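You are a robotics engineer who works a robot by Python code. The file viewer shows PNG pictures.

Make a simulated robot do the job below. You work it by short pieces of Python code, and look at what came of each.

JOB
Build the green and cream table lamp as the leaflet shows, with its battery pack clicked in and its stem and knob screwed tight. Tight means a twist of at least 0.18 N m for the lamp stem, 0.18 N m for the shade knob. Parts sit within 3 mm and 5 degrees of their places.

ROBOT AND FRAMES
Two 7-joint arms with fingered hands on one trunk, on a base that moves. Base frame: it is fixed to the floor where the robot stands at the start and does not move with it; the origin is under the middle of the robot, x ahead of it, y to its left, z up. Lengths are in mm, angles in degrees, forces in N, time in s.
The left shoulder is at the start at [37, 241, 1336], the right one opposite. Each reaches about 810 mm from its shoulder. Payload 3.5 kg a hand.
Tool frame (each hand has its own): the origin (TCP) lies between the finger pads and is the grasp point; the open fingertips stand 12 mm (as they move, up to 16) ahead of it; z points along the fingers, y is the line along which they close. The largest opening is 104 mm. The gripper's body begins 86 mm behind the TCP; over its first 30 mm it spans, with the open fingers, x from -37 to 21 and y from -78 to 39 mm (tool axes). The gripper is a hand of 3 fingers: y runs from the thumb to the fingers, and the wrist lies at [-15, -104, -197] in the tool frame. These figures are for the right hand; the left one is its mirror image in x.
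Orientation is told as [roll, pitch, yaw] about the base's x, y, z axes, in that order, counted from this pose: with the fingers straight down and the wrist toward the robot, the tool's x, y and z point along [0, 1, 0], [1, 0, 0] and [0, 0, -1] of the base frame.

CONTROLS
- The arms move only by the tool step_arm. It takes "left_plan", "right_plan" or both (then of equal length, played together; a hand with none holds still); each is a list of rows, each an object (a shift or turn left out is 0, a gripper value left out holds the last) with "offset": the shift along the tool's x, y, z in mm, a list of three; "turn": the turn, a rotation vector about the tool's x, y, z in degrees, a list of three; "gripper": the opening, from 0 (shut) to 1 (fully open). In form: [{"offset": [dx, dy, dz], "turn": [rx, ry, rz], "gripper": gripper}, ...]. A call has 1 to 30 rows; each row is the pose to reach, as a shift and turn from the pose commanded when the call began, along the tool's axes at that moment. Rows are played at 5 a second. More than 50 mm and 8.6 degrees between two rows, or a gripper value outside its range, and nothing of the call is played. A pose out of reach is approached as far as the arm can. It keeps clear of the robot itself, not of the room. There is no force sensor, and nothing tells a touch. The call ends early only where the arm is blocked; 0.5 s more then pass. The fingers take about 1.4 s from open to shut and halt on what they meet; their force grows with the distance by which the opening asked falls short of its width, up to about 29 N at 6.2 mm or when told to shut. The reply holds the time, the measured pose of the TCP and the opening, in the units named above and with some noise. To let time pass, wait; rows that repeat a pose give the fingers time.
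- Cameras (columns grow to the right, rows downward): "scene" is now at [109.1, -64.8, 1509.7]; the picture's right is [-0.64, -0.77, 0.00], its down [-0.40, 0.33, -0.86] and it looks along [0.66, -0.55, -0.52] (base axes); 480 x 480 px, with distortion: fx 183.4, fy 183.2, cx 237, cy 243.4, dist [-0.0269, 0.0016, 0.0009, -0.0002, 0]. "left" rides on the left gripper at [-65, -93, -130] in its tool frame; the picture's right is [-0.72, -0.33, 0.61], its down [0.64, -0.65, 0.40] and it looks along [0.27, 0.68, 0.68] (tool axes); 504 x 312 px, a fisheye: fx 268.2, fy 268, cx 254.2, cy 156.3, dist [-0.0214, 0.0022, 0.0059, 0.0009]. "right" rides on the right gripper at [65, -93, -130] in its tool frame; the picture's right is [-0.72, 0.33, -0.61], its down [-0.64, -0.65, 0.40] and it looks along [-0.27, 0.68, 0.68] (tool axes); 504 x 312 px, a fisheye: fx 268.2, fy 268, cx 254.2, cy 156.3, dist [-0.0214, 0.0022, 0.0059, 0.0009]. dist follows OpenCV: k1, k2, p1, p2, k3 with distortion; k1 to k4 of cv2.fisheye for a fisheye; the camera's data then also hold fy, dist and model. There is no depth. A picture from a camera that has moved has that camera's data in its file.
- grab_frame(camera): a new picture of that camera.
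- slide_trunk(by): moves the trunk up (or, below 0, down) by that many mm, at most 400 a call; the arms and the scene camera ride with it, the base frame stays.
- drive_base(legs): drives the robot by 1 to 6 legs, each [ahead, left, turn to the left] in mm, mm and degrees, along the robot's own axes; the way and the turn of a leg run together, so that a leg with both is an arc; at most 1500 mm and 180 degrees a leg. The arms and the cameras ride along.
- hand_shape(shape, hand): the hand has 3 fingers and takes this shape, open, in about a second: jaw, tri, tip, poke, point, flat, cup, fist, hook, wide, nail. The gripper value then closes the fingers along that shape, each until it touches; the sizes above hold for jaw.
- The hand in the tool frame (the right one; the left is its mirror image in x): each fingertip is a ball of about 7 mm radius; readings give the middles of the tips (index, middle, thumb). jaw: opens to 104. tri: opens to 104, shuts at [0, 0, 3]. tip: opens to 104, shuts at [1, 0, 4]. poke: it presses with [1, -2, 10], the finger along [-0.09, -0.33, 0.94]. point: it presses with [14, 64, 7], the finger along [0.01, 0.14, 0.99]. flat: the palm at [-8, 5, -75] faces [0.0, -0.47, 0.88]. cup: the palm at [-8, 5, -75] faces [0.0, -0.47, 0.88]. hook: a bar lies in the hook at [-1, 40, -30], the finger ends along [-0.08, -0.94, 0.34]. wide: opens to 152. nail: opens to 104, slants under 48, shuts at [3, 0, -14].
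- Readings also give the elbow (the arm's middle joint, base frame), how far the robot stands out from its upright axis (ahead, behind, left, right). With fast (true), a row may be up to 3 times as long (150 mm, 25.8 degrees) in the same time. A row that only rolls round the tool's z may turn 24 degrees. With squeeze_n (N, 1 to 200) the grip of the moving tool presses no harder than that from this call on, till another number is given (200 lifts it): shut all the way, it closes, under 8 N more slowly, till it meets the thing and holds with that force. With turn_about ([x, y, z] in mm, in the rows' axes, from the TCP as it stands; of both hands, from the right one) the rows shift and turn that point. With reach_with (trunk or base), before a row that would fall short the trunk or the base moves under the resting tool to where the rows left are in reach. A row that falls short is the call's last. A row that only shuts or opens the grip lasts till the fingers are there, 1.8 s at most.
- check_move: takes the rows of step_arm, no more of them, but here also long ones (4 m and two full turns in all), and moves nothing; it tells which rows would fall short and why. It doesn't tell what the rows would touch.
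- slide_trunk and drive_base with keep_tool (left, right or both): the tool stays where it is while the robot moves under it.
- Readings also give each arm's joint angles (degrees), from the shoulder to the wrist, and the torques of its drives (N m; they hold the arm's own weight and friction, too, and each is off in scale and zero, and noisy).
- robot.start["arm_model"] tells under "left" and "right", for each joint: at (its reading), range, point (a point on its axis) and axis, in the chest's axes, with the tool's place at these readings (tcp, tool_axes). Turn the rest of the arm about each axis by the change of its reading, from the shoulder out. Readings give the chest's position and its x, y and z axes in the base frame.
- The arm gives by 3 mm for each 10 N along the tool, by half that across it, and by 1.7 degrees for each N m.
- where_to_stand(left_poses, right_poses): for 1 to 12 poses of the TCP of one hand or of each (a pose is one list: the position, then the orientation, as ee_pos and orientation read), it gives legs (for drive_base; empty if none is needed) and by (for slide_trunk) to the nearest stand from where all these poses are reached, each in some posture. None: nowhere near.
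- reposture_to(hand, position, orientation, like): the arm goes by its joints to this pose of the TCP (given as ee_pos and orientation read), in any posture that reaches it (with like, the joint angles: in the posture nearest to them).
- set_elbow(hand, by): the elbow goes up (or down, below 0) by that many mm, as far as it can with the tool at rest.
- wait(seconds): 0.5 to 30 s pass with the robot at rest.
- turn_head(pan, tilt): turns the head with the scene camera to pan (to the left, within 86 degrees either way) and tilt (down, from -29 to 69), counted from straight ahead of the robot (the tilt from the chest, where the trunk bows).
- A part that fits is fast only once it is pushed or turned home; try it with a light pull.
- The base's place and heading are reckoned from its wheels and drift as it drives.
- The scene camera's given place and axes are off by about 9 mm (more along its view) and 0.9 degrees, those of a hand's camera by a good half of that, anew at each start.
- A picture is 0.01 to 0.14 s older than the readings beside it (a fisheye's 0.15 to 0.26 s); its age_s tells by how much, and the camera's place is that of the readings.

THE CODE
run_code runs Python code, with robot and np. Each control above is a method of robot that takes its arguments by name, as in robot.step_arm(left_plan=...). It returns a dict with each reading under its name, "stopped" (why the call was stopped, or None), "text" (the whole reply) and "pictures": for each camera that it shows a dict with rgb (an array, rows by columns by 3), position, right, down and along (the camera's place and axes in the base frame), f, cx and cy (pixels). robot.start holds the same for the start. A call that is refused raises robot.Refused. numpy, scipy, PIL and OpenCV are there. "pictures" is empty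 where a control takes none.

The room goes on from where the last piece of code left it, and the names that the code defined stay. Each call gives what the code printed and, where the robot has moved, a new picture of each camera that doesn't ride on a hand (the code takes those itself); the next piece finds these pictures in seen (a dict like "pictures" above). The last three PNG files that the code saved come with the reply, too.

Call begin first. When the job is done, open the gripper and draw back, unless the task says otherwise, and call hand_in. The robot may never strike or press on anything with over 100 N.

Request:
begin()

```text
The code runs in /workdir/runs/start0.
clock: 0.0
left_ee_pos: [465.9, -84.2, 1294.1]
left_orientation: [-0.1, -0.1, 0.1]
left_opening: 103.5
left_shape: jaw
left_fingertips: [[-7.3, 57.9, 3.3], [11.3, 59.2, 4.0], [0.4, -58.8, 2.3]]
left_joint angles: [91.5, -9.6, -57.2, 82.2, 42.0, -115.2, 68.8]
left_joint torques: [11.14, -1.0, 6.73, 1.9, -0.53, 0.17, 0.27]
left_elbow: [328.2, 168.8, 1345.9]
right_ee_pos: [314.8, -421.9, 1162.4]
right_orientation: [0.0, -0.1, 0.0]
right_opening: 103.5
right_shape: jaw
right_fingertips: [[6.0, 59.1, 2.8], [-11.3, 59.3, 4.9], [-0.1, -58.6, 1.8]]
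right_joint angles: [10.3, 144.1, -42.3, 137.9, 44.1, -3.9, 82.8]
right_joint torques: [3.92, 7.94, 3.03, -2.02, 0.13, 0.0, -0.03]
right_elbow: [26.8, -432.7, 1570.8]
trunk travel left (down, up): [-431.0, 323.0]
robot x, y, heading: [0.2, 3.3, 0.0]
stands out: [541.0, 240.0, 301.0, 509.0]
chest position: [16.8, 0.0, 1338.1]
chest axes: [[0.9989, 0.0, -0.0468], [0.0, 1.0, 0.0], [0.0468, 0.0, 0.9989]]
head pan, tilt: [-40.0, 31.1]
at 0 s; pictures: scene
```

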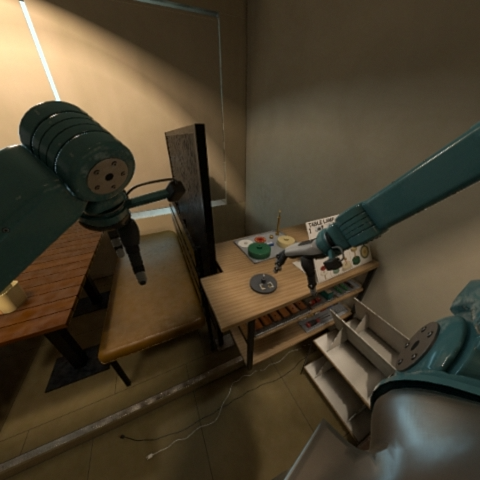

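```python
from PIL import Image
import json
print(robot.start.keys())
for k,v in robot.start.items():
    if k not in('pictures','text'): print(k,v)
def save(p,name,scale=1):
    im=Image.fromarray(p['rgb'])
    if scale!=1: im=im.resize((int(im.width*scale),int(im.height*scale)),Image.LANCZOS)
    im.save(name)
s=robot.start['pictures']['scene']
print({k:v for k,v in s.items() if k!='rgb'})
Image.fromarray(s['rgb']).crop((190,180,400,390)).resize((1050,1050),Image.LANCZOS).save('s.png')
for c in('left','right'):
    r=robot.grab_frame(camera=c)
    print(r['text'])
    p=r['pictures'][c]
    print({k:v for k,v in p.items() if k!='rgb'})
    save(p,c+'.png',2)
```

```text
dict_keys(['stopped', 'text', 'clock', 'left_ee_pos', 'left_orientation', 'left_opening', 'left_shape', 'left_fingertips', 'left_joint angles', 'left_joint torques', 'left_elbow', 'right_ee_pos', 'right_orientation', 'right_opening', 'right_shape', 'right_fingertips', 'right_joint angles', 'right_joint torques', 'right_elbow', 'trunk travel left (down, up)', 'robot x, y, heading', 'stands out', 'chest position', 'chest axes', 'head pan, tilt', 'pictures', 'arm_model'])
stopped None
clock 0.0
left_ee_pos [465.9, -84.2, 1294.1]
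left_orientation [-0.1, -0.1, 0.1]
left_opening 103.5
left_shape jaw
left_fingertips [[-7.3, 57.9, 3.3], [11.3, 59.2, 4.0], [0.4, -58.8, 2.3]]
left_joint angles [91.5, -9.6, -57.2, 82.2, 42.0, -115.2, 68.8]
left_joint torques [11.14, -1.0, 6.73, 1.9, -0.53, 0.17, 0.27]
left_elbow [328.2, 168.8, 1345.9]
right_ee_pos [314.8, -421.9, 1162.4]
right_orientation [0.0, -0.1, 0.0]
right_opening 103.5
right_shape jaw
right_fingertips [[6.0, 59.1, 2.8], [-11.3, 59.3, 4.9], [-0.1, -58.6, 1.8]]
right_joint angles [10.3, 144.1, -42.3, 137.9, 44.1, -3.9, 82.8]
right_joint torques [3.92, 7.94, 3.03, -2.02, 0.13, 0.0, -0.03]
right_elbow [26.8, -432.7, 1570.8]
trunk travel left (down, up) [-431.0, 323.0]
robot x, y, heading [0.2, 3.3, 0.0]
stands out [541.0, 240.0, 301.0, 509.0]
chest position [16.8, 0.0, 1338.1]
chest axes [[0.9989, 0.0, -0.0468], [0.0, 1.0, 0.0], [0.0468, 0.0, 0.9989]]
head pan, tilt [-40.0, 31.1]
arm_model {'left': {'at': [91.53, -9.6, -57.23, 82.15, 41.98, -115.17, 68.82], 'range': [[-66.0, 170.0], [-23.0, 147.0], [-147.0, 147.0], [2.0, 144.0], [-164.0, 164.0], [-115.0, 115.0], [-172.0, 172.0]], 'point': [[20.0, 173.5, 0.0], [20.0, 240.5, 0.0], [109.2, 225.4, 2.4], [312.8, 166.4, 23.4], [339.8, 89.7, 69.8], [336.3, -70.1, 171.2], [371.4, -70.1, 128.9]], 'axis': [[0.0, -1.0, 0.0], [-0.0268, 0.0, 0.9996], [-0.9856, 0.1669, -0.0264], [-0.0678, -0.5336, -0.843], [0.0187, 0.8441, -0.5358], [-0.7176, -0.3618, -0.5951], [-0.6381, -0.0009, 0.7699]], 'slides': [False, False, False, False, False, False, False], 'tcp': [449.7, -85.1, -21.0], 'tool_axes': [[-0.0011, 1.0, 0.0003], [0.9989, 0.001, 0.0463], [0.0463, 0.0003, -0.9989]]}, 'right': {'at': [10.32, 144.13, -42.31, 137.86, 44.14, -3.9, 82.8], 'range': [[-66.0, 170.0], [-23.0, 147.0], [-147.0, 147.0], [2.0, 144.0], [-164.0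, 164.0], [-115.0, 115.0], [-172.0, 172.0]], 'point': [[20.0, -173.5, 0.0], [20.0, -240.5, 0.0], [6.9, -293.5, 72.1], [-0.9, -432.9, 233.1], [70.6, -449.7, 175.1], [192.4, -436.8, 30.7], [227.5, -436.7, -11.6]], 'axis': [[0.0, -1.0, 0.0], [-0.9838, 0.0, -0.1792], [-0.1452, -0.586, 0.7972], [0.5845, 0.5993, 0.547], [0.6433, 0.0685, -0.7626], [0.7638, -0.1254, 0.6331], [0.6382, 0.001, -0.7698]], 'slides': [False, False, False, False, False, False, False], 'tcp': [305.9, -421.4, -161.4], 'tool_axes': [[-0.0006, 1.0, 0.0008], [0.9989, 0.0006, 0.0464], [0.0464, 0.0008, -0.9989]]}}
{'position': array([ 109.1,  -64.8, 1509.7]), 'right': array([-0.6422, -0.7665,  0.    ]), 'down': array([-0.3954,  0.3313, -0.8567]), 'along': array([ 0.6566, -0.5502, -0.5159]), 'f': 183.4, 'cx': 237.0, 'cy': 243.4, 'fy': 183.2, 'dist': array([-0.0269,  0.0016,  0.0009, -0.0002,  0.    ]), 'model': 'radial', 'age_s': 0.023}
taken
{'position': array([ 372. , -149.7, 1424.8]), 'right': array([-0.3253, -0.7189, -0.6143]), 'down': array([-0.6532,  0.6406, -0.4038]), 'along': array([ 0.6838,  0.2699, -0.6779]), 'f': 268.2, 'cx': 254.2, 'cy': 156.3, 'fy': 268.0, 'dist': array([-0.0214,  0.0022,  0.0059,  0.0009]), 'model': 'fisheye', 'age_s': 0.19}
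taken
{'position': array([ 221. , -355.2, 1293. ]), 'right': array([ 0.3265, -0.7193,  0.6131]), 'down': array([-0.6521, -0.641 , -0.4048]), 'along': array([ 0.6843, -0.2676, -0.6783]), 'f': 268.2, 'cx': 254.2, 'cy': 156.3, 'fy': 268.0, 'dist': array([-0.0214,  0.0022,  0.0059,  0.0009]), 'model': 'fisheye', 'age_s': 0.23}
at 0 s; pictures: s.png, left.png, right.png
```

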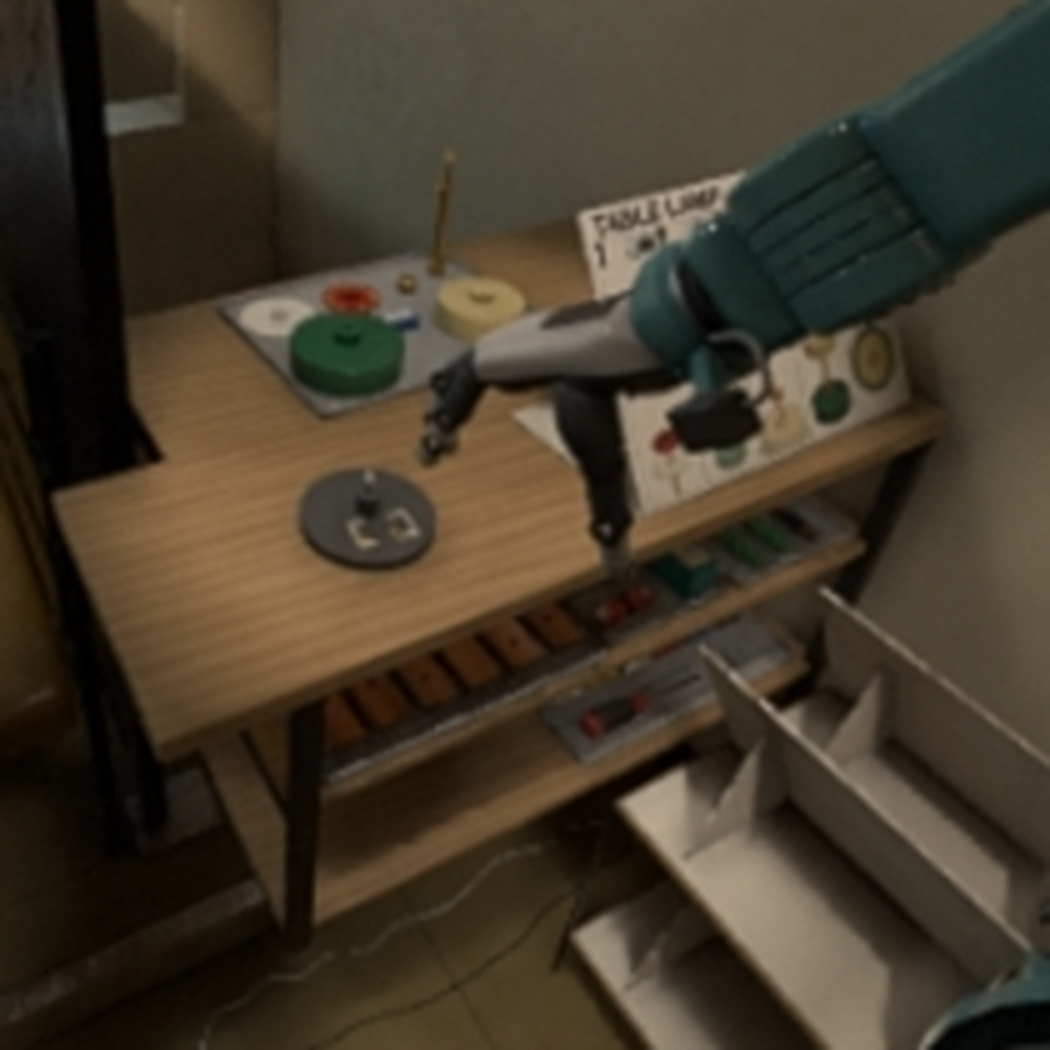

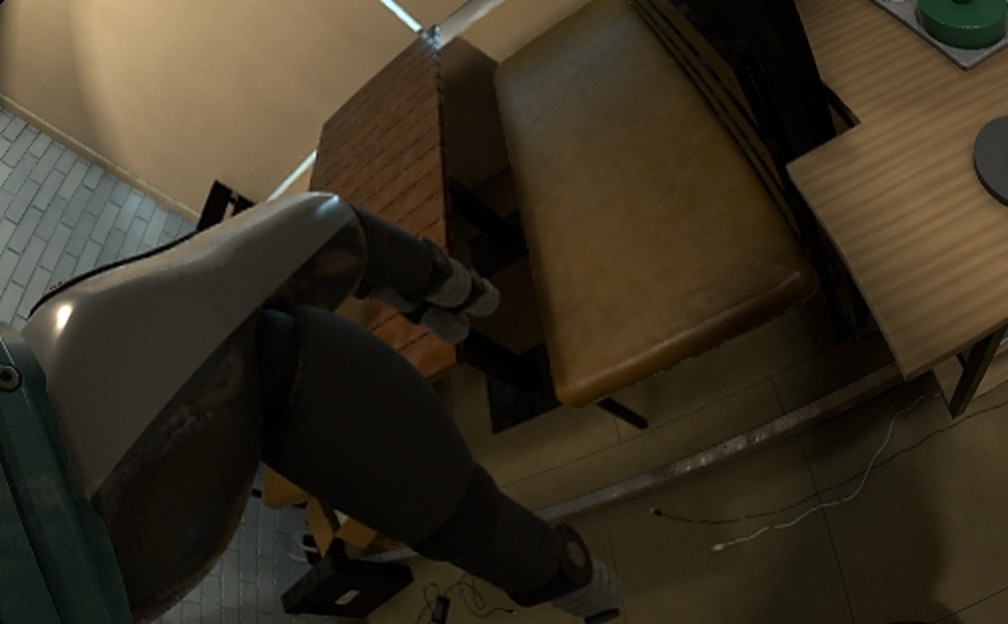

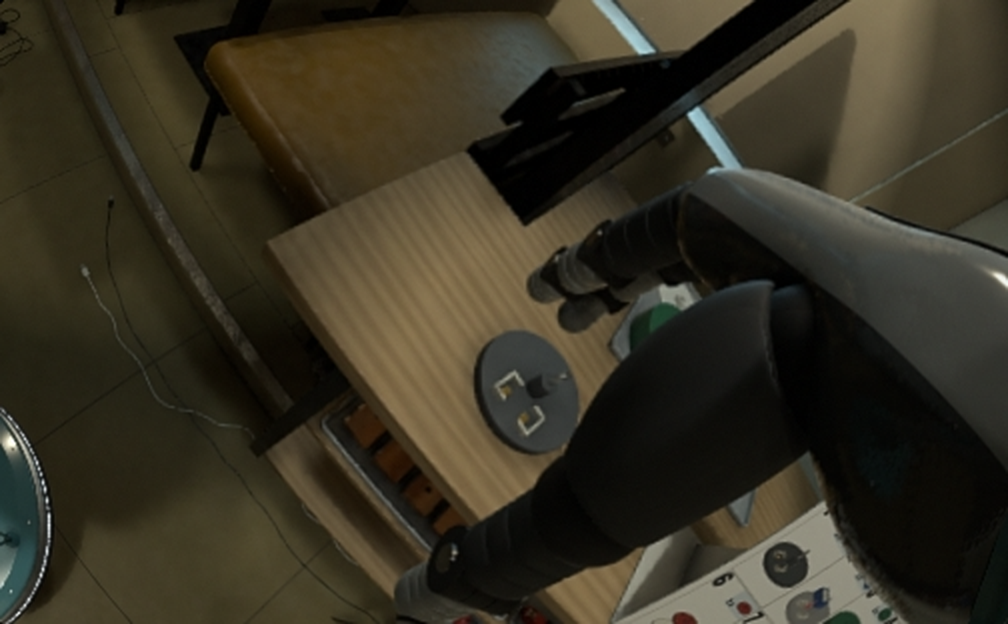

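```python
import cv2
from scipy.spatial.transform import Rotation as Rot
np.set_printoptions(precision=1,suppress=True,linewidth=150)
def Kmat(p): return np.array([[p['f'],0,p['cx']],[0,p.get('fy',p['f']),p['cy']],[0,0,1.]])
def Rc(p): return np.array([p['right'],p['down'],p['along']]).T
def ray(p,u,v):
    pt=np.array([[[u,v]]],float)
    if p['model']=='fisheye': n=cv2.fisheye.undistortPoints(pt,Kmat(p),np.array(p['dist'],float))[0,0]
    else: n=cv2.undistortPoints(pt,Kmat(p),np.array(p['dist'],float))[0,0]
    d=Rc(p)@np.array([n[0],n[1],1]); return d/np.linalg.norm(d)
def proj(p,X):
    X=np.atleast_2d(np.array(X,float)); c=(X-p['position'])@Rc(p)
    if p['model']=='fisheye':
        r=np.hypot(c[:,0],c[:,1])+1e-9; th=np.arctan2(r,c[:,2]); k=p['dist']
        td=th*(1+k[0]*th**2+k[1]*th**4+k[2]*th**6+k[3]*th**8)
        return np.c_[p['f']*td*c[:,0]/r+p['cx'],p['fy']*td*c[:,1]/r+p['cy']]
    return cv2.projectPoints(c,np.zeros(3),np.zeros(3),Kmat(p),np.array(p['dist'],float))[0][:,0]
def onz(p,u,v,z):
    d=ray(p,u,v); return p['position']+d*(z-p['position'][2])/d[2]
def tri(obs):
    A=np.zeros((3,3));b=np.zeros(3)
    for p,u,v in obs:
        d=ray(p,u,v);M=np.eye(3)-np.outer(d,d);A+=M;b+=M@p['position']
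    X=np.linalg.solve(A,b)
    return X,[np.round(proj(p,X)[0]-[u,v],1) for p,u,v in obs]
def grab(c):
    return robot.grab_frame(camera=c)['pictures'][c]
pl=grab('left');pr=grab('right');ps=s
def S(u,v): return (ps,190+u/5-.4,180+v/5-.4)
print('corner FL',tri([S(162,755),(pr,268/2,243/2),(pl,905/2,378/2)]))
print('corner BL',tri([S(52,492),(pr,470/2,150/2),(pl,787/2,165/2)]))
X,_=tri([S(162,755),(pr,268/2,243/2),(pl,905/2,378/2)]);z=X[2]
for n,uv in dict(base=(367,520),FR=(945,412),tray1=(325,417),tray2=(220,305),tray3=(455,250),green=(347,365),cream=(482,315),leafBL=(640,515),leafBR=(912,400),back=(130,320)).items():
    print(n,onz(*S(*uv),z))
r=robot.turn_head(pan=-80,tilt=55); a=grab('scene'); save(a,'a.png',2)
r=robot.turn_head(pan=-20,tilt=65); b=grab('scene'); save(b,'b.png',2)
r=robot.turn_head(pan=50,tilt=50); c=grab('scene'); save(c,'c.png',2)
```

```text
corner FL (array([ 480.1, -280.8,  885.8]), [array([-4.4, -2.9]), array([-4. ,  5.4]), array([4.6, 0.1])])
corner BL (array([ 758.8, -359.5,  909.6]), [array([-2. , -2.1]), array([-4.,  2.]), array([ 3.4, -1. ])])
base [ 533.2 -584.3  885.8]
FR [  224.7 -1220.    885.8]
tray1 [ 676.6 -669.   885.8]
tray2 [ 946.2 -736.2  885.8]
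tray3 [  846.8 -1112.7   885.8]
green [ 733.9 -763.1  885.8]
cream [ 701.8 -987.   885.8]
leafBL [ 365.3 -793.7  885.8]
leafBR [  258.  -1216.6   885.8]
back [ 991.8 -620.6  885.8]
at 5 s; pictures: scene, a.png, b.png, c.png
```

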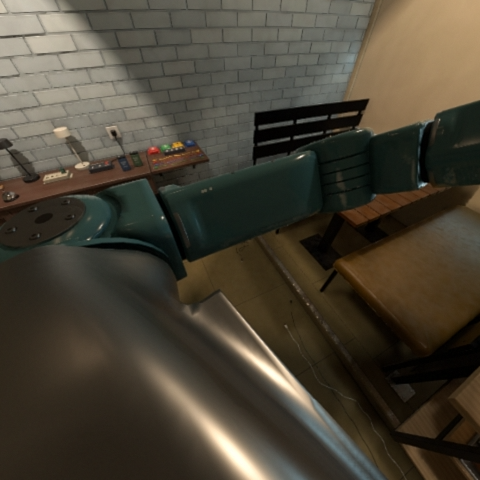

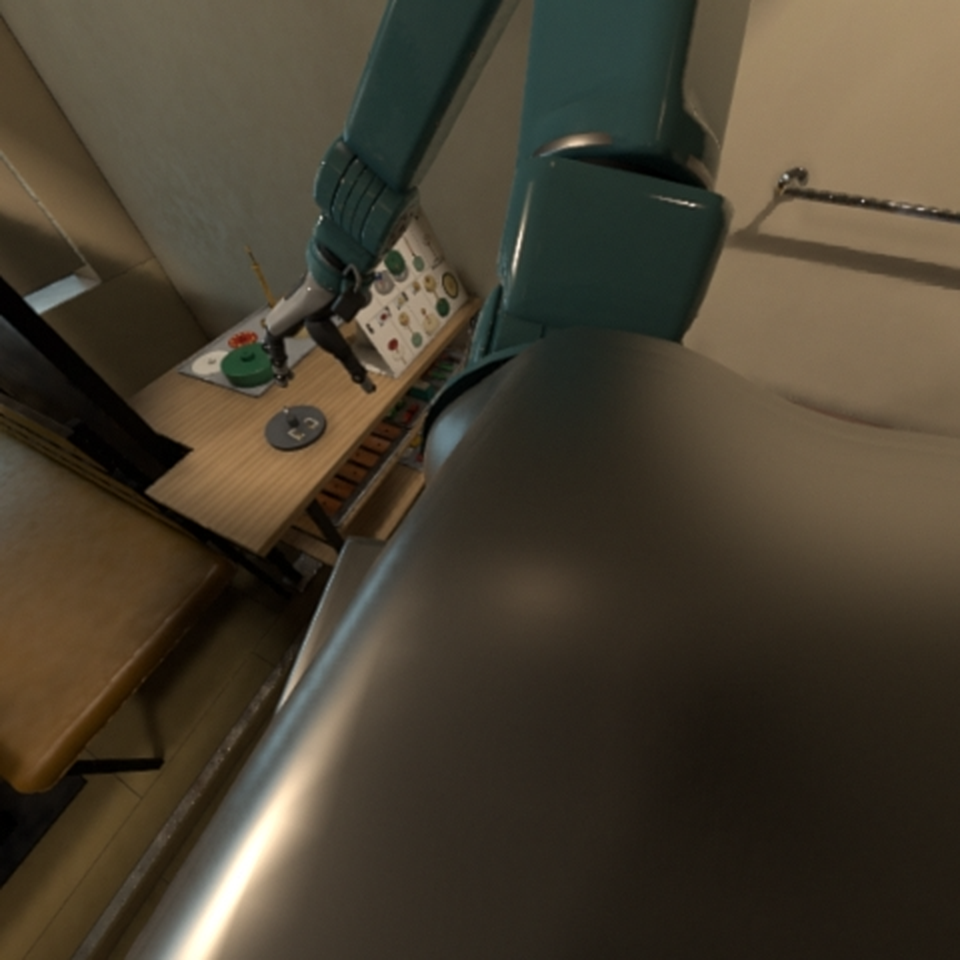

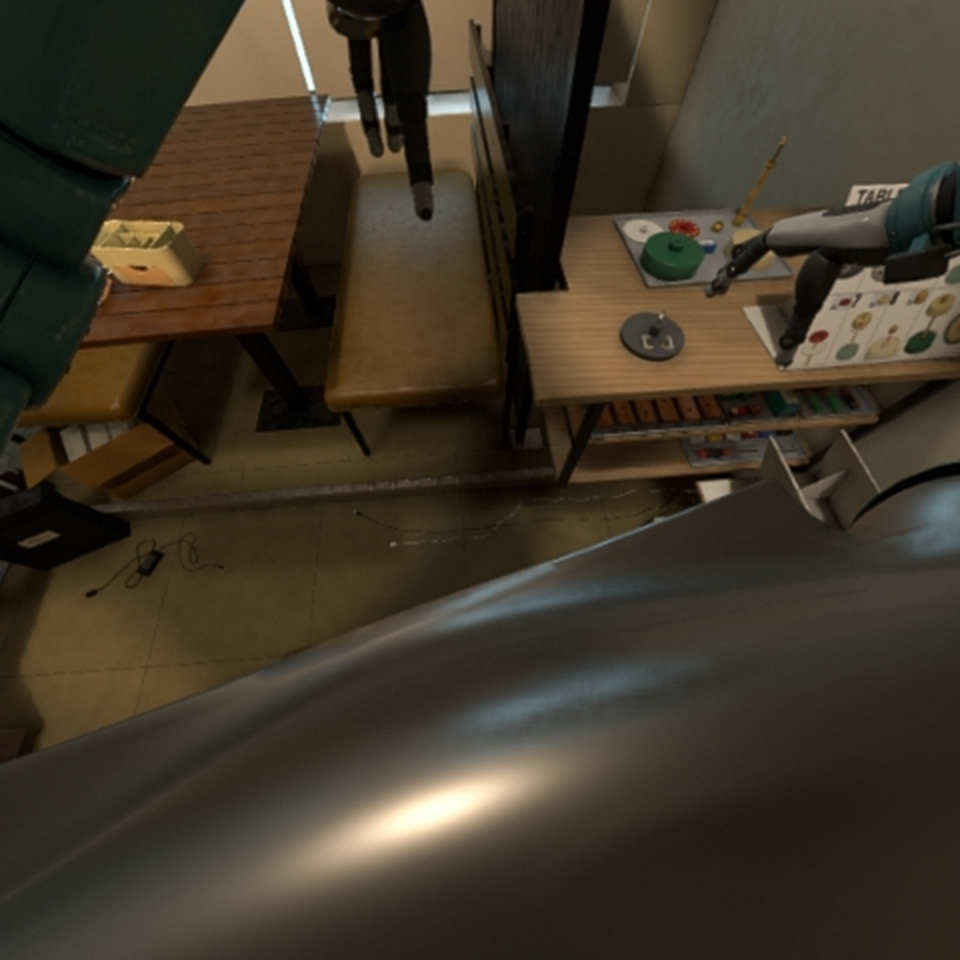

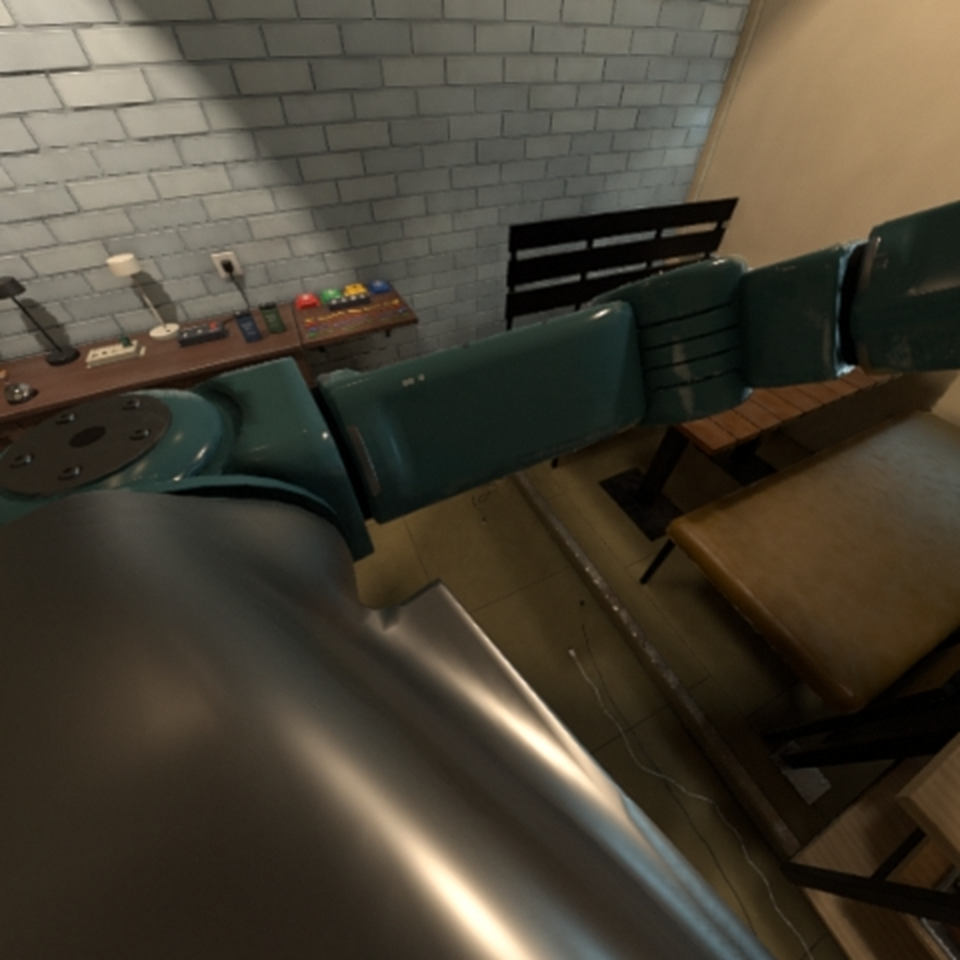

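```python
R0=np.array([[0,1,0],[1,0,0],[0,0,-1.]]).T
def RPY(r,p,y): return Rot.from_euler('xyz',[r,p,y],degrees=True).as_matrix()@R0
def toRPY(R): return Rot.from_matrix(R@R0.T).as_euler('xyz',degrees=True)
def rv(v): return Rot.from_rotvec(np.array(v,float),degrees=True).as_matrix()
last=r
cmd={}
def meas(h,r=None):
    r=r or last
    return np.array(r[h+'_ee_pos'],float),RPY(*r[h+'_orientation'])
def sync(hs=('left','right')):
    for h in hs: cmd[h]=meas(h)
sync()
def upd(r):
    global last
    last=r
    if r['stopped']: print('STOPPED:',r['stopped'])
    return r
def rows_for(h,poses,grips=None):
    P0,Q0=cmd[h];rows=[]
    for i,(P,Q) in enumerate(poses):
        row={'offset':[float(x) for x in Q0.T@(P-P0)],'turn':[float(x) for x in Rot.from_matrix(Q0.T@Q).as_rotvec(degrees=True)]}
        if grips is not None and grips[i] is not None: row['gripper']=float(grips[i])
        rows.append(row)
    return rows
def interp(P0,Q0,P,Q,ds=40,da=8,n=None):
    w=Rot.from_matrix(Q0.T@Q).as_rotvec(degrees=True)
    if n is None: n=max(1,int(np.ceil(max(np.linalg.norm(P-P0)/ds,np.linalg.norm(w)/da))))
    return [(P0+(P-P0)*k/n,Q0@rv(w*k/n)) for k in range(1,n+1)]
def play(h,poses,grip=None,**kw):
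    for i in range(0,len(poses),30):
        ch=poses[i:i+30]
        r=upd(robot.step_arm(**{h+'_plan':rows_for(h,ch,[grip]*len(ch))},**kw))
        cmd[h]=ch[-1]
        P,Q=meas(h)
        if r['stopped'] or np.linalg.norm(P-ch[-1][0])>8:
            print('off target',P-ch[-1][0]); print(r['text'][:400]); sync([h]); return False
    return True
def move(h,P=None,Q=None,grip=None,ds=40,da=8,**kw):
    P0,Q0=cmd[h]
    P=P0 if P is None else np.array(P,float); Q=Q0 if Q is None else Q
    return play(h,interp(P0,Q0,P,Q,ds,da),grip,**kw)
def chk(h,P,Q):
    P0,Q0=cmd[h]
    r=robot.check_move(**{h+'_plan':rows_for(h,[(np.array(P,float),Q)])}); return r['text']
def st(h):
    print(h,'pos',np.array(last[h+'_ee_pos']),'rpy',np.array(last[h+'_orientation']),'open',last[h+'_opening'],'q',np.array(last[h+'_joint angles']),'elbow',last[h+'_elbow'],'t',last['clock'])
upd(robot.turn_head(pan=-55,tilt=35))
print(chk('right',[130,-620,1200],RPY(0,0,-50)))
print(chk('right',[130,-620,1200],RPY(0,0,-70)))
print(chk('right',[130,-720,1200],RPY(0,-20,-70)))
```

```text
every row is in reach
right fingertips at the last pose, as now bent (base frame): [[172.0, -660.0, 1196.0], [160.0, -672.0, 1195.0], [92.0, -574.0, 1197.0]]
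every row is in reach
right fingertips at the last pose, as now bent (base frame): [[156.0, -672.0, 1196.0], [140.0, -679.0, 1195.0], [110.0, -564.0, 1197.0]]
every row is in reach
right fingertips at the last pose, as now bent (base frame): [[155.0, -770.0, 1216.0], [140.0, -777.0, 1215.0], [112.0, -668.0, 1177.0]]
at 7 s; pictures: scene
```

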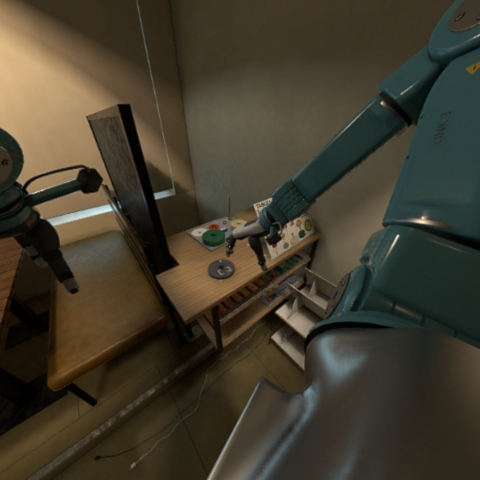

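```python
move('right',[130,-680,1230],RPY(0,-10,-60))
st('right')
robot.wait(seconds=.5)
p1=grab('right');save(p1,'a.png',2)
s1=grab('scene');save(s1,'b.png',2)
```

```text
right pos [ 130.5 -679.8 1227.9] rpy [  0.1  -9.5 -59.8] open 103.5 q [ 80.5 146.6 -75.6 120.7  71.7 -54.7  45.1] elbow [-194.3, -428.4, 1391.1] t 9.5
at 10 s; pictures: scene, a.png, b.png
```

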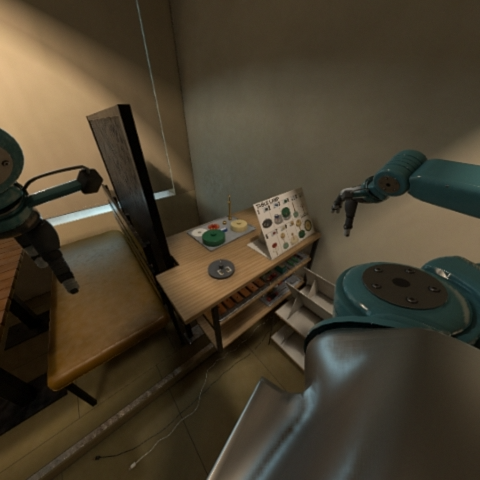

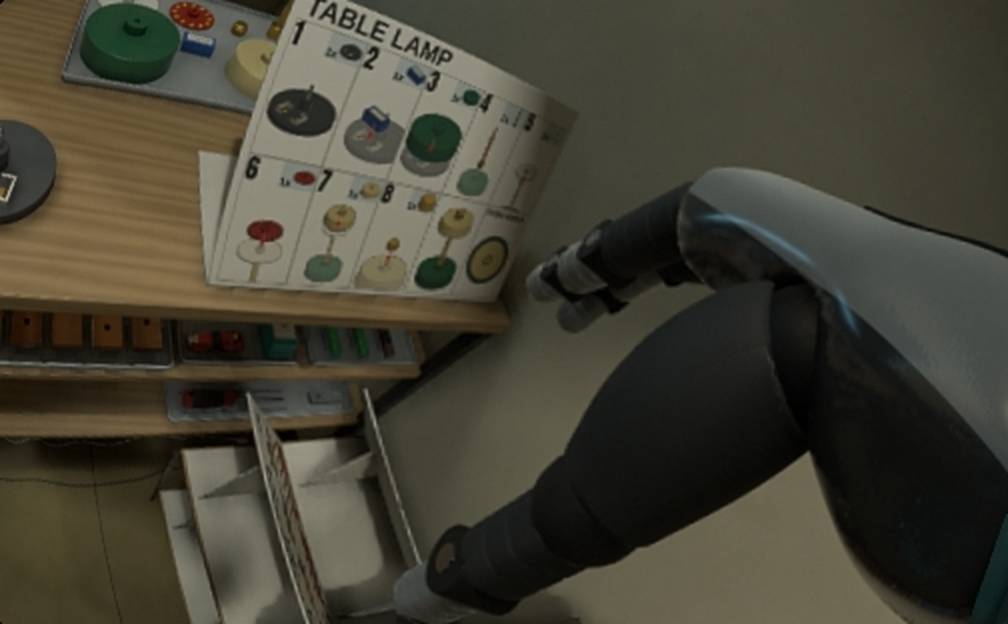

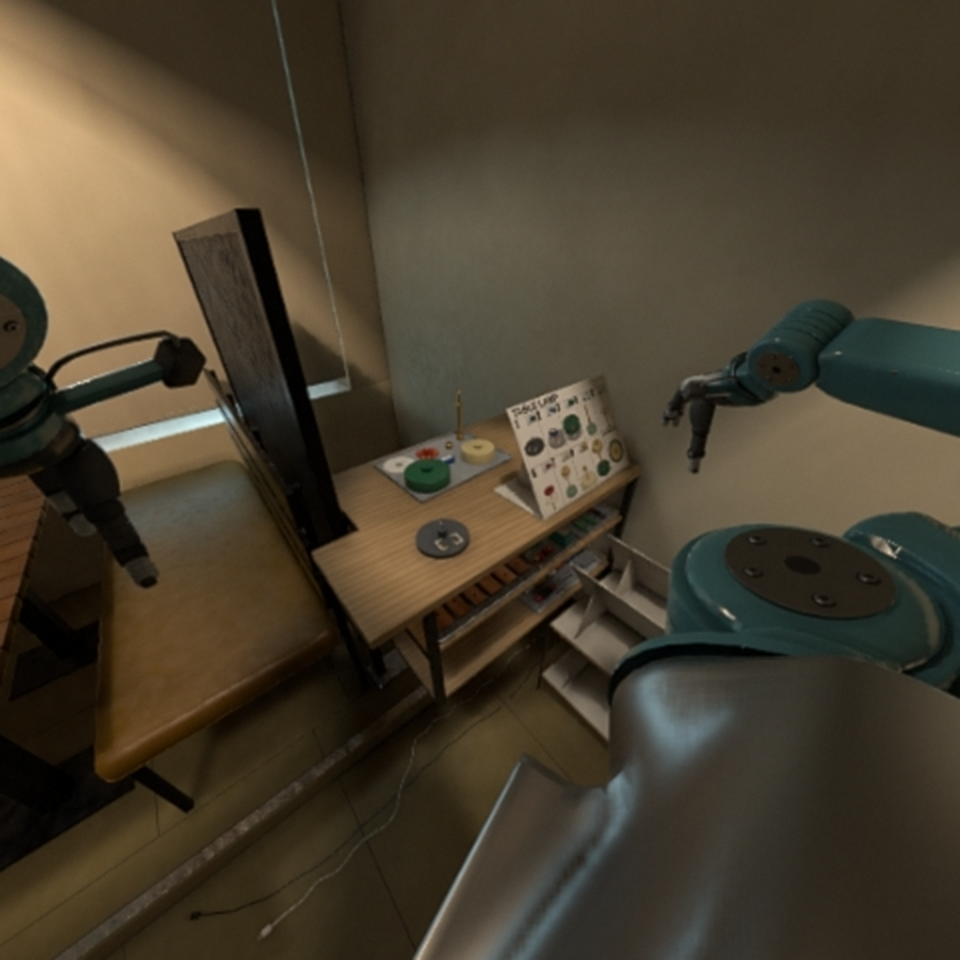

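```python
def T2(a,b): 
    X,e=tri([(p1,a[0]/2,a[1]/2),(s1,b[0]/2,b[1]/2)]);return X,e
for n,a,b in [('leafBL',(207,285),(543,519)),('leafBR',(496,302),(632,466)),('leafTR',(578,112),(603,376)),('tableFR',(511,320),(641,468)),('rack1',(248,393),(574,567)),('rack2',(365,390),(608,534)),('rack3',(181,450),(550,624)),('rack4',(160,492),(541,673)),('trayFL',(63,78),(419,500))]:
    print(n,*T2(a,b))
```

```text
leafBL [ 360.2 -761.2  914.6] [array([-0.1,  5.1]), array([-1.2, -1.5])]
leafBR [  247.3 -1108.8   943. ] [array([-0.5,  6.6]), array([-1.8, -2.3])]
leafTR [  354.7 -1055.   1199.1] [array([-2.6,  1. ]), array([ 0.6, -1. ])]
tableFR [  231.1 -1189.8   896.8] [array([0.4, 5.2]), array([-1.8, -1.7])]
rack1 [ 295.1 -858.6  706.1] [array([1.4, 8.5]), array([-2.9, -2.8])]
rack2 [  250.2 -1036.8   716.9] [array([1.3, 4.7]), array([-2. , -1.4])]
rack3 [ 317.  -818.9  450.2] [array([1.5, 5.3]), array([-2.3, -1.9])]
rack4 [ 317.5 -826.2  130.2] [array([1.5, 4.4]), array([-2.2, -1.8])]
trayFL [ 671.9 -648.6  910.7] [array([-1.4,  3.9]), array([-0.5, -1.7])]
at 10 s; pictures: none, as the robot has not moved
```

```python
move('right',[180,-520,1180],RPY(0,25,-60))
st('right')
robot.wait(seconds=.5)
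p2=grab('right');save(p2,'a.png',2)
print(p2['position'],p2['along'])
move('right',[280,-420,1200],RPY(0,25,-10))
st('right')
robot.wait(seconds=.5)
p3=grab('right');save(p3,'b.png',2)
print(last['stands out'])
```

```text
right pos [ 178.  -517.8 1181.2] rpy [ -0.3  25.2 -60.1] open 103.5 q [ 70.9 129.6 -65.9 127.4  94.6 -81.6  61.4] elbow [-118.6, -490.9, 1413.1] t 11.4
[ 219.7 -458.7 1339.3] [-0.1 -0.4 -0.9]
right pos [ 280.2 -418.3 1200.1] rpy [ -0.3  25.2 -10. ] open 103.5 q [ 68.4  99.8 -49.4 127.   95.7 -91.7  38.8] elbow [18.5, -541.5, 1363.6] t 13.7
[541.0, 240.0, 301.0, 608.0]
at 14 s; pictures: scene, a.png, b.png
```

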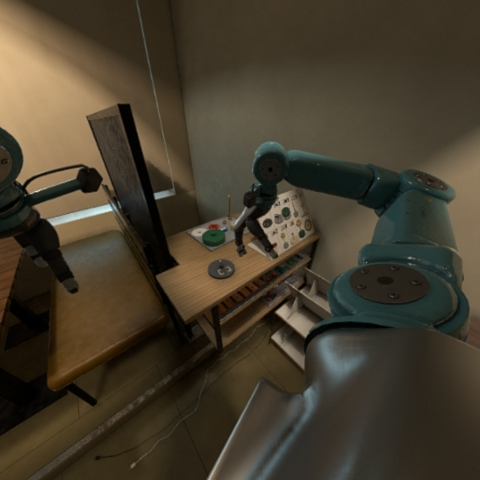

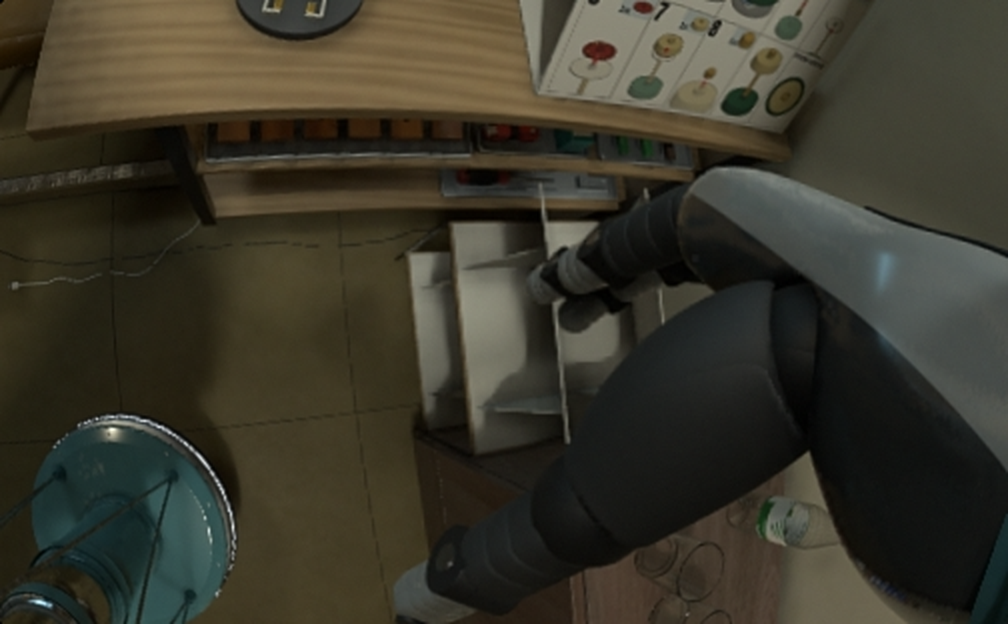

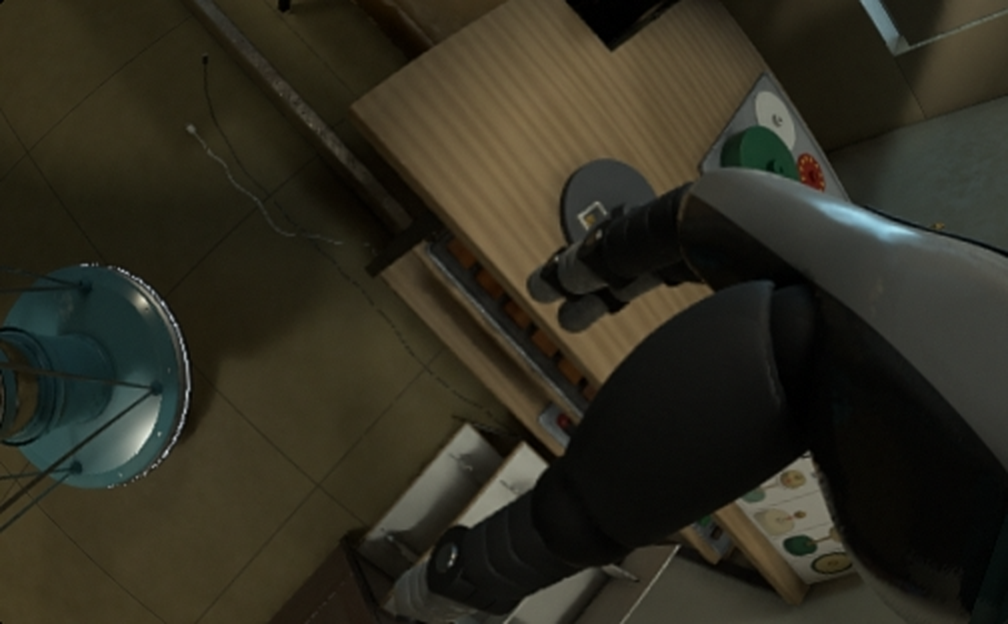

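```python
O=np.array([480,-281.]);U=np.array([.965,-.262]);V=np.array([.262,.965])
def uv(X): return np.array([(X[:2]-O)@U,(X[:2]-O)@V,X[2]])
for n,a,b in [('cabfloor',(415,432),(341,540)),('rack4',(408,253),(468,423)),('rack3',(450,222),(523,441)),('rack1b',(567,443),(680,546)),('FL',(27,133),(351,105)),('leg',(205,224),(368,272))]:
    X,e=tri([(p2,a[0]/2,a[1]/2),(p3,b[0]/2,b[1]/2)]);print(n,X,uv(X),e)
for a in [(115,414),(200,460),(237,540),(215,600)]: print(onz(p2,a[0]/2,a[1]/2,150),onz(p2,a[0]/2,a[1]/2,250))
move('right',[150,-480,1250],RPY(0,15,-110))
st('right')
robot.wait(seconds=.5)
p4=grab('right');save(p4,'a.png',2)
```

```text
cabfloor [-137.1 -761.7 -240.2] [-469.5 -625.6 -240.2] [array([0. , 0.8]), array([ 0.6, -0.5])]
rack4 [ 356.2 -866.9   10.9] [  34.  -597.8   10.9] [array([-0. ,  0.5]), array([ 0.4, -0.2])]
rack3 [ 352.3 -865.   353. ] [  29.8 -597.   353. ] [array([-0.1,  0.9]), array([ 0.7, -0.4])]
rack1b [ 236.6 -452.4 1296.2] [-190.  -229.1 1296.2] [array([-210.4, -126.6]), array([29.2, 74.6])]
FL [ 509.7 -276.3  867.3] [ 27.4  12.4 867.3] [array([ 0. , -0.1]), array([-0.1,  0. ])]
leg [ 476.7 -412.1  429.4] [  31.2 -127.3  429.4] [array([-0.1,  0.8]), array([ 0.6, -0.4])]
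[243.3 -58.6 150. ] [241.3 -92.3 250. ]
[  83.1 -208.2  150. ] [  94.6 -229.3  250. ]
[-112.4 -204.6  150. ] [ -84.5 -225.9  250. ]
[-225.6  -81.3  150. ] [-188.1 -113.   250. ]
right pos [ 150.8 -478.9 1251.4] rpy [   0.    15.1 -110.1] open 103.5 q [  61.6  135.1  -41.6  139.3  104.2 -100.9  121.7] elbow [-127.1, -468.0, 1457.4] t 17.2
at 18 s; pictures: scene, a.png
```

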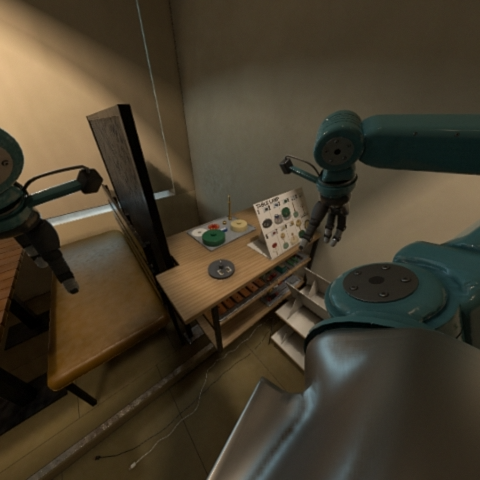

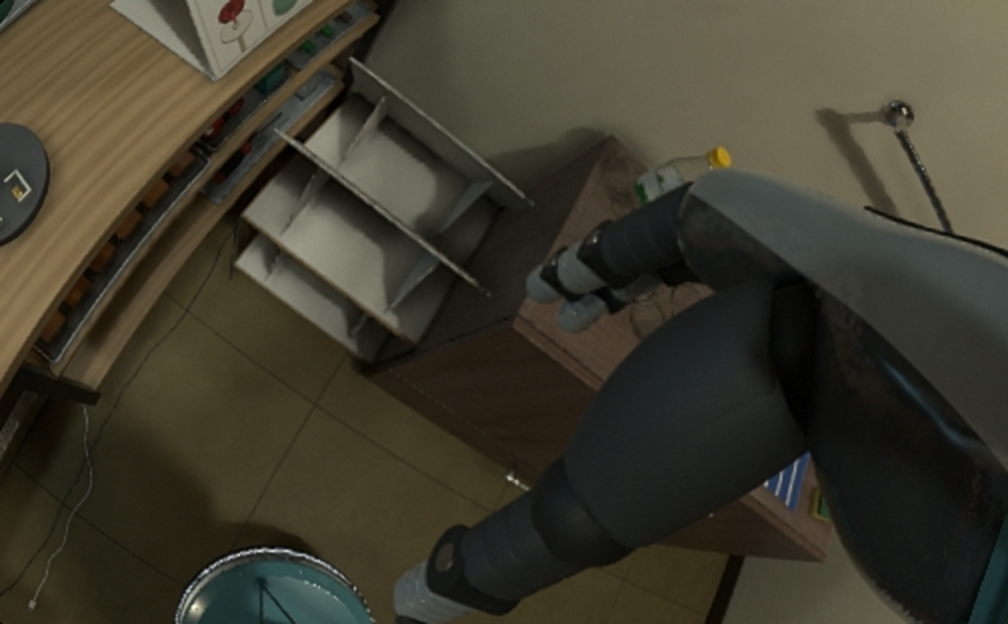

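```python
for n,p,a,z in [('cabfloor',p4,(362,372),0),('cabfloor',p2,(415,432),0),('cabfloor',p3,(341,540),0),('rack4',p4,(235,267),130),('rack4b',p4,(370,358),130),('rack3',p4,(243,215),450),('rack3b',p4,(415,345),450),('cabtop',p4,(514,322),800),('cabtop',p4,(514,322),900),('cabtopback',p4,(611,137),850),('cabtopfar',p4,(822,560),850),('bottle',p4,(650,200),850),('cap',p4,(720,157),1050),('rail',p4,(900,112),1200)]:
    X=onz(p,a[0]/2,a[1]/2,z);print(n,X,uv(X))
for n,a,b in [('cabtop',(570,578),(514,322))]:
    X,e=tri([(p2,a[0]/2,a[1]/2),(p4,b[0]/2,b[1]/2)]);print(n,X,uv(X),e)
```

```text
cabfloor [ -80.6 -728.5    0. ] [-423.7 -578.7    0. ]
cabfloor [ -78.9 -717.2    0. ] [-425.1 -567.4    0. ]
cabfloor [ -81.  -697.9    0. ] [-432.2 -549.3    0. ]
rack4 [ 331.9 -833.4  130. ] [   1.8 -571.9  130. ]
rack4b [ -61.3 -742.5  130. ] [-401.5 -587.2  130. ]
rack3 [ 332.2 -834.6  450. ] [   2.4 -572.9  450. ]
rack3b [ -65.7 -721.9  450. ] [-411.1 -568.5  450. ]
cabtop [ -81.7 -698.2  800. ] [-432.7 -549.8  800. ]
cabtop [ -29.5 -656.3  900. ] [-393.4 -495.7  900. ]
cabtopback [ -160.6 -1049.8   850. ] [-416.7 -909.7  850. ]
cabtopfar [-930.8 -429.4  850. ] [-1322.6  -512.9   850. ]
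bottle [-256.9 -973.2  850. ] [-529.8 -861.   850. ]
cap [-199.7 -922.7 1050. ] [-487.8 -797.3 1050. ]
rail [ -696.  -1333.4  1200. ] [ -859.1 -1323.7  1200. ]
cabtop [ 164.6 -494.8 1265.9] [-248.3 -288.9 1265.9] [array([21.7, -3.6]), array([-7.5, 10.9])]
at 18 s; pictures: none, as the robot has not moved
```

```python
move('right',[330,-230,1300],RPY(0,0,0));st('right')
move('left',[380,160,1300],RPY(0,0,0));st('left')
print(last['stands out'])
upd(robot.drive_base(legs=[[0,0,-15]]))
print(last['robot x, y, heading'])
upd(robot.drive_base(legs=[[150,-380,0]]))
print(last['robot x, y, heading'],last['stands out'])
sync()
upd(robot.turn_head(pan=-20,tilt=45))
save(grab('scene'),'a.png',2)
```

```text
off target [-152.8 -215.2  -42.5]
clock: 18.5
left_ee_pos: [465.8, -84.4, 1294.1]
left_orientation: [-0.1, -0.1, 0.1]
left_opening: 103.5
left_shape: jaw
left_fingertips: [[-7.3, 57.9, 3.3], [11.3, 59.2, 4.0], [0.4, -58.8, 2.3]]
left_joint angles: [91.5, -9.6, -57.3, 82.2, 42.0, -115.1, 68.8]
left_joint torques: [11.03, -0.97, 6.79, 1.94, -0.54, 0.18, 0.26]
left_elbow: [330.5, 167.0, 1345.2]
right_ee_pos: [177.2, -445.2, 1257.5]
r
right pos [ 177.2 -445.2 1257.5] rpy [  1.4  13.4 -94.1] open 103.5 q [  59.6  129.6  -32.4  143.8  105.1 -100.4  117.5] elbow [-96.4, -485.4, 1455.1] t 18.5
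left pos [ 381.4  157.4 1299.5] rpy [-0.1 -0.1  0. ] open 103.5 q [ 110.2   46.4  -72.   130.7   82.2 -101.3   81.5] elbow [250.5, 440.9, 1415.4] t 20.5
[456.0, 240.0, 508.0, 561.0]
[1.6, -0.4, -15.7]
[38.8, -405.3, -16.2] [456.0, 240.0, 508.0, 561.0]
at 26 s; pictures: scene, a.png
```

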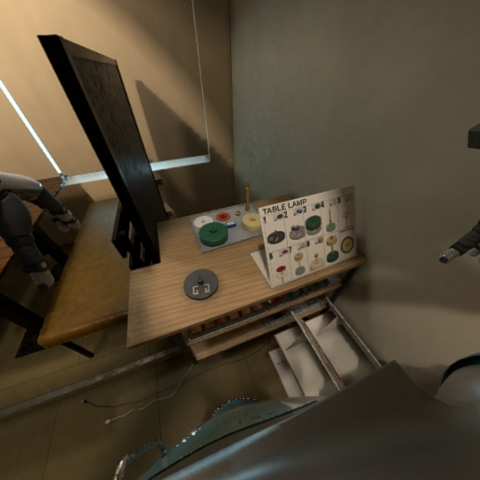

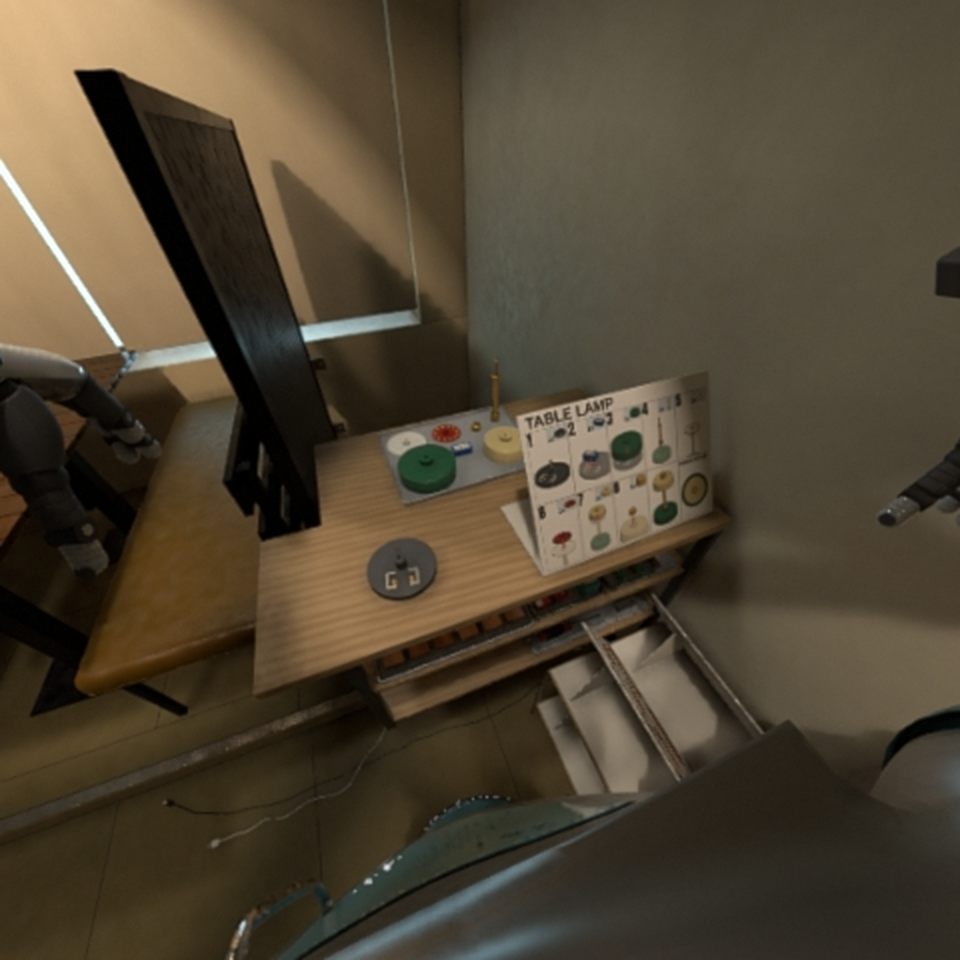

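```python
def play(h,poses,grip=None,tol=8,**kw):
    for i in range(0,len(poses),30):
        ch=poses[i:i+30]
        r=upd(robot.step_arm(**{h+'_plan':rows_for(h,ch,[grip]*len(ch))},**kw))
        cmd[h]=ch[-1]
        P,Q=meas(h)
        ang=np.degrees(Rot.from_matrix(Q.T@ch[-1][1]).magnitude())
        if r['stopped'] or np.linalg.norm(P-ch[-1][0])>tol or ang>5:
            print('off target',P-ch[-1][0],ang); print([l for l in r['text'].split('\n') if not l.startswith(('left_','right_','chest','clock','trunk','robot x','stands','head'))]); sync([h]); st(h); raise RuntimeError('move fell short')
    return True
st('right');st('left')
print(chk('right',[150,-930,1200],RPY(0,-10,-40)))
print(chk('right',[150,-930,1130],RPY(0,-10,-40)))
```

```text
right pos [  81.1 -881.4 1258.1] rpy [   1.5   13.4 -110.5] open 103.5 q [  60.1  129.2  -33.1  144.   104.6 -100.5  117.8] elbow [-197.7, -840.0, 1454.5] t 26.2
left pos [ 445.1 -359.1 1301.6] rpy [  0.    0.  -16.4] open 103.5 q [ 110.2   46.3  -72.1  130.6   82.2 -101.4   81.5] elbow [400.5, -56.4, 1418.7] t 26.2
right hand would fall short: row 1 (row 1: joint 4 at its end (1 is at the shoulder); short by 100.0 mm and 73.0 degrees; the last pose is in reach with the trunk moved by -100.0 mm; with reach_with the robot looks for a place from which the rows are in reach)
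right fingertips at the last pose, as now bent (base frame): [[198.0, -960.0, 1207.0], [188.0, -974.0, 1206.0], [105.0, -891.0, 1188.0]]
right hand would fall short: row 1 (row 1: joint 4 at its end (1 is at the shoulder); short by 152.0 mm and 74.0 degrees; the last pose is in reach with the trunk moved by 100.0 mm; with reach_with the robot looks for a place from which the rows are in reach)
right fingertips at the last pose, as now bent (base frame): [[198.0, -960.0, 1137.0], [188.0, -974.0, 1136.0], [105.0, -891.0, 1118.0]]
at 26 s; pictures: scene
```

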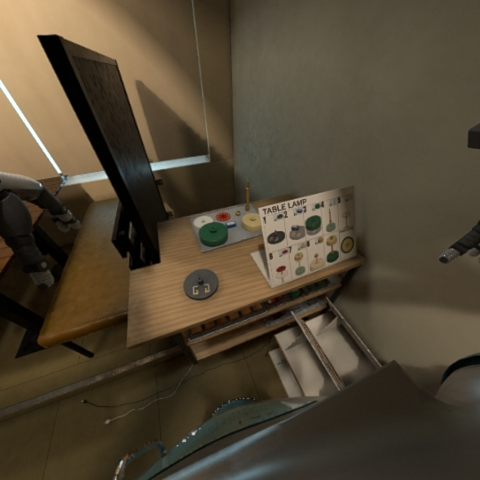

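```python
from scipy.optimize import least_squares
AM=robot.start['arm_model']
def fk_chest(h,q):
    m=AM[h];R=np.eye(3);t=np.zeros(3);pts=[]
    for i in range(7):
        a=np.array(m['axis'][i]);a=a/np.linalg.norm(a);p=np.array(m['point'][i])
        pts.append(R@p+t)
        Ri=rv(a*(q[i]-m['at'][i]));ti=p-Ri@p
        t=R@ti+t;R=R@Ri
    return R@np.array(m['tcp'])+t,R@np.array(m['tool_axes']).T,np.array(pts)
def chest(r=None):
    r=r or last
    return np.array(r['chest position']),np.array(r['chest axes']).T
def fk(h,q,ch=None):
    c,C=ch or chest();P,Q,pts=fk_chest(h,q);return c+C@P,C@Q,c+pts@C.T
def ik(h,P,Q,q0,ch=None,w=0.02,margin=3):
    rg=np.array(AM[h]['range']);q0=np.clip(q0,rg[:,0]+margin+.1,rg[:,1]-margin-.1)
    def f(q):
        p,R,_=fk(h,q,ch);return np.r_[p-P,3*Rot.from_matrix(Q.T@R).as_rotvec(degrees=True),w*(q-q0)]
    s=least_squares(f,q0,bounds=(rg[:,0]+margin,rg[:,1]-margin),max_nfev=60)
    return s.x,np.linalg.norm(s.fun[:6])
for h in('left','right'):
    P,Q,pts=fk(h,last[h+'_joint angles']);print(P-meas(h)[0],toRPY(Q),pts[[1,3,5]])
for P,o in [([200,-900,1250],(0,-10,-70)),([200,-930,1220],(0,-10,-70)),([200,-950,1200],(0,-10,-60)),([220,-950,1200],(0,0,-40)),([220,-950,1150],(0,0,-40)),([220,-950,1150],(0,0,-60))]:
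    Q=RPY(*o);W=np.array(P)+Q@[-15,-104,-197];print(P,o,np.linalg.norm(W-pts[1]),np.array(P)+Q@[65,-93,-130],chk('right',P,Q)[:120])
```

```text
[ 0.1 -0.6 -0.3] [  0.    0.1 -16.3] [[ 139.1 -183.7 1339.4]
 [ 401.4  -53.4 1416.8]
 [ 349.6 -316.  1498.7]]
[-0.7  1.3  0.5] [   1.5   13.5 -110.5] [[   3.  -645.  1339.4]
 [-197.9 -839.8 1455.6]
 [  80.8 -820.9 1474.3]]
[200, -900, 1250] (0, -10, -70) 208.2649431104664 [ 222.  -770.5 1361.9] right hand would fall short: row 1 (row 1: joint 4 at its end (1 is at the shoulder); short by 116.0 mm and 45.0 degrees
[200, -930, 1220] (0, -10, -70) 218.8214041784813 [ 222.  -800.5 1331.9] right hand would fall short: row 1 (row 1: joint 4 at its end (1 is at the shoulder); short by 129.0 mm and 45.0 degrees
[200, -950, 1200] (0, -10, -60) 228.92102905878372 [ 199.2 -818.6 1311.9] right hand would fall short: row 1 (row 1: joint 4 at its end (1 is at the shoulder); short by 144.0 mm and 55.0 degrees
[220, -950, 1200] (0, 0, -40) 286.21272565306793 [ 190.5 -840.4 1330. ] every row is in reach
right fingertips at the last pose, as now bent (base frame): [[268.0, -980.0, 1197.0], [258.0, -99
[220, -950, 1150] (0, 0, -40) 280.45770505685584 [ 190.5 -840.4 1280. ] right hand would fall short: row 1 (row 1: joint 4 at its end (1 is at the shoulder); short by 178.0 mm and 68.0 degrees
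[220, -950, 1150] (0, 0, -60) 269.47315151907253 [ 229.8 -837.  1280. ] right hand would fall short: row 1 (row 1: joint 4 at its end (1 is at the shoulder); short by 161.0 mm and 45.0 degrees
at 26 s; pictures: scene
```

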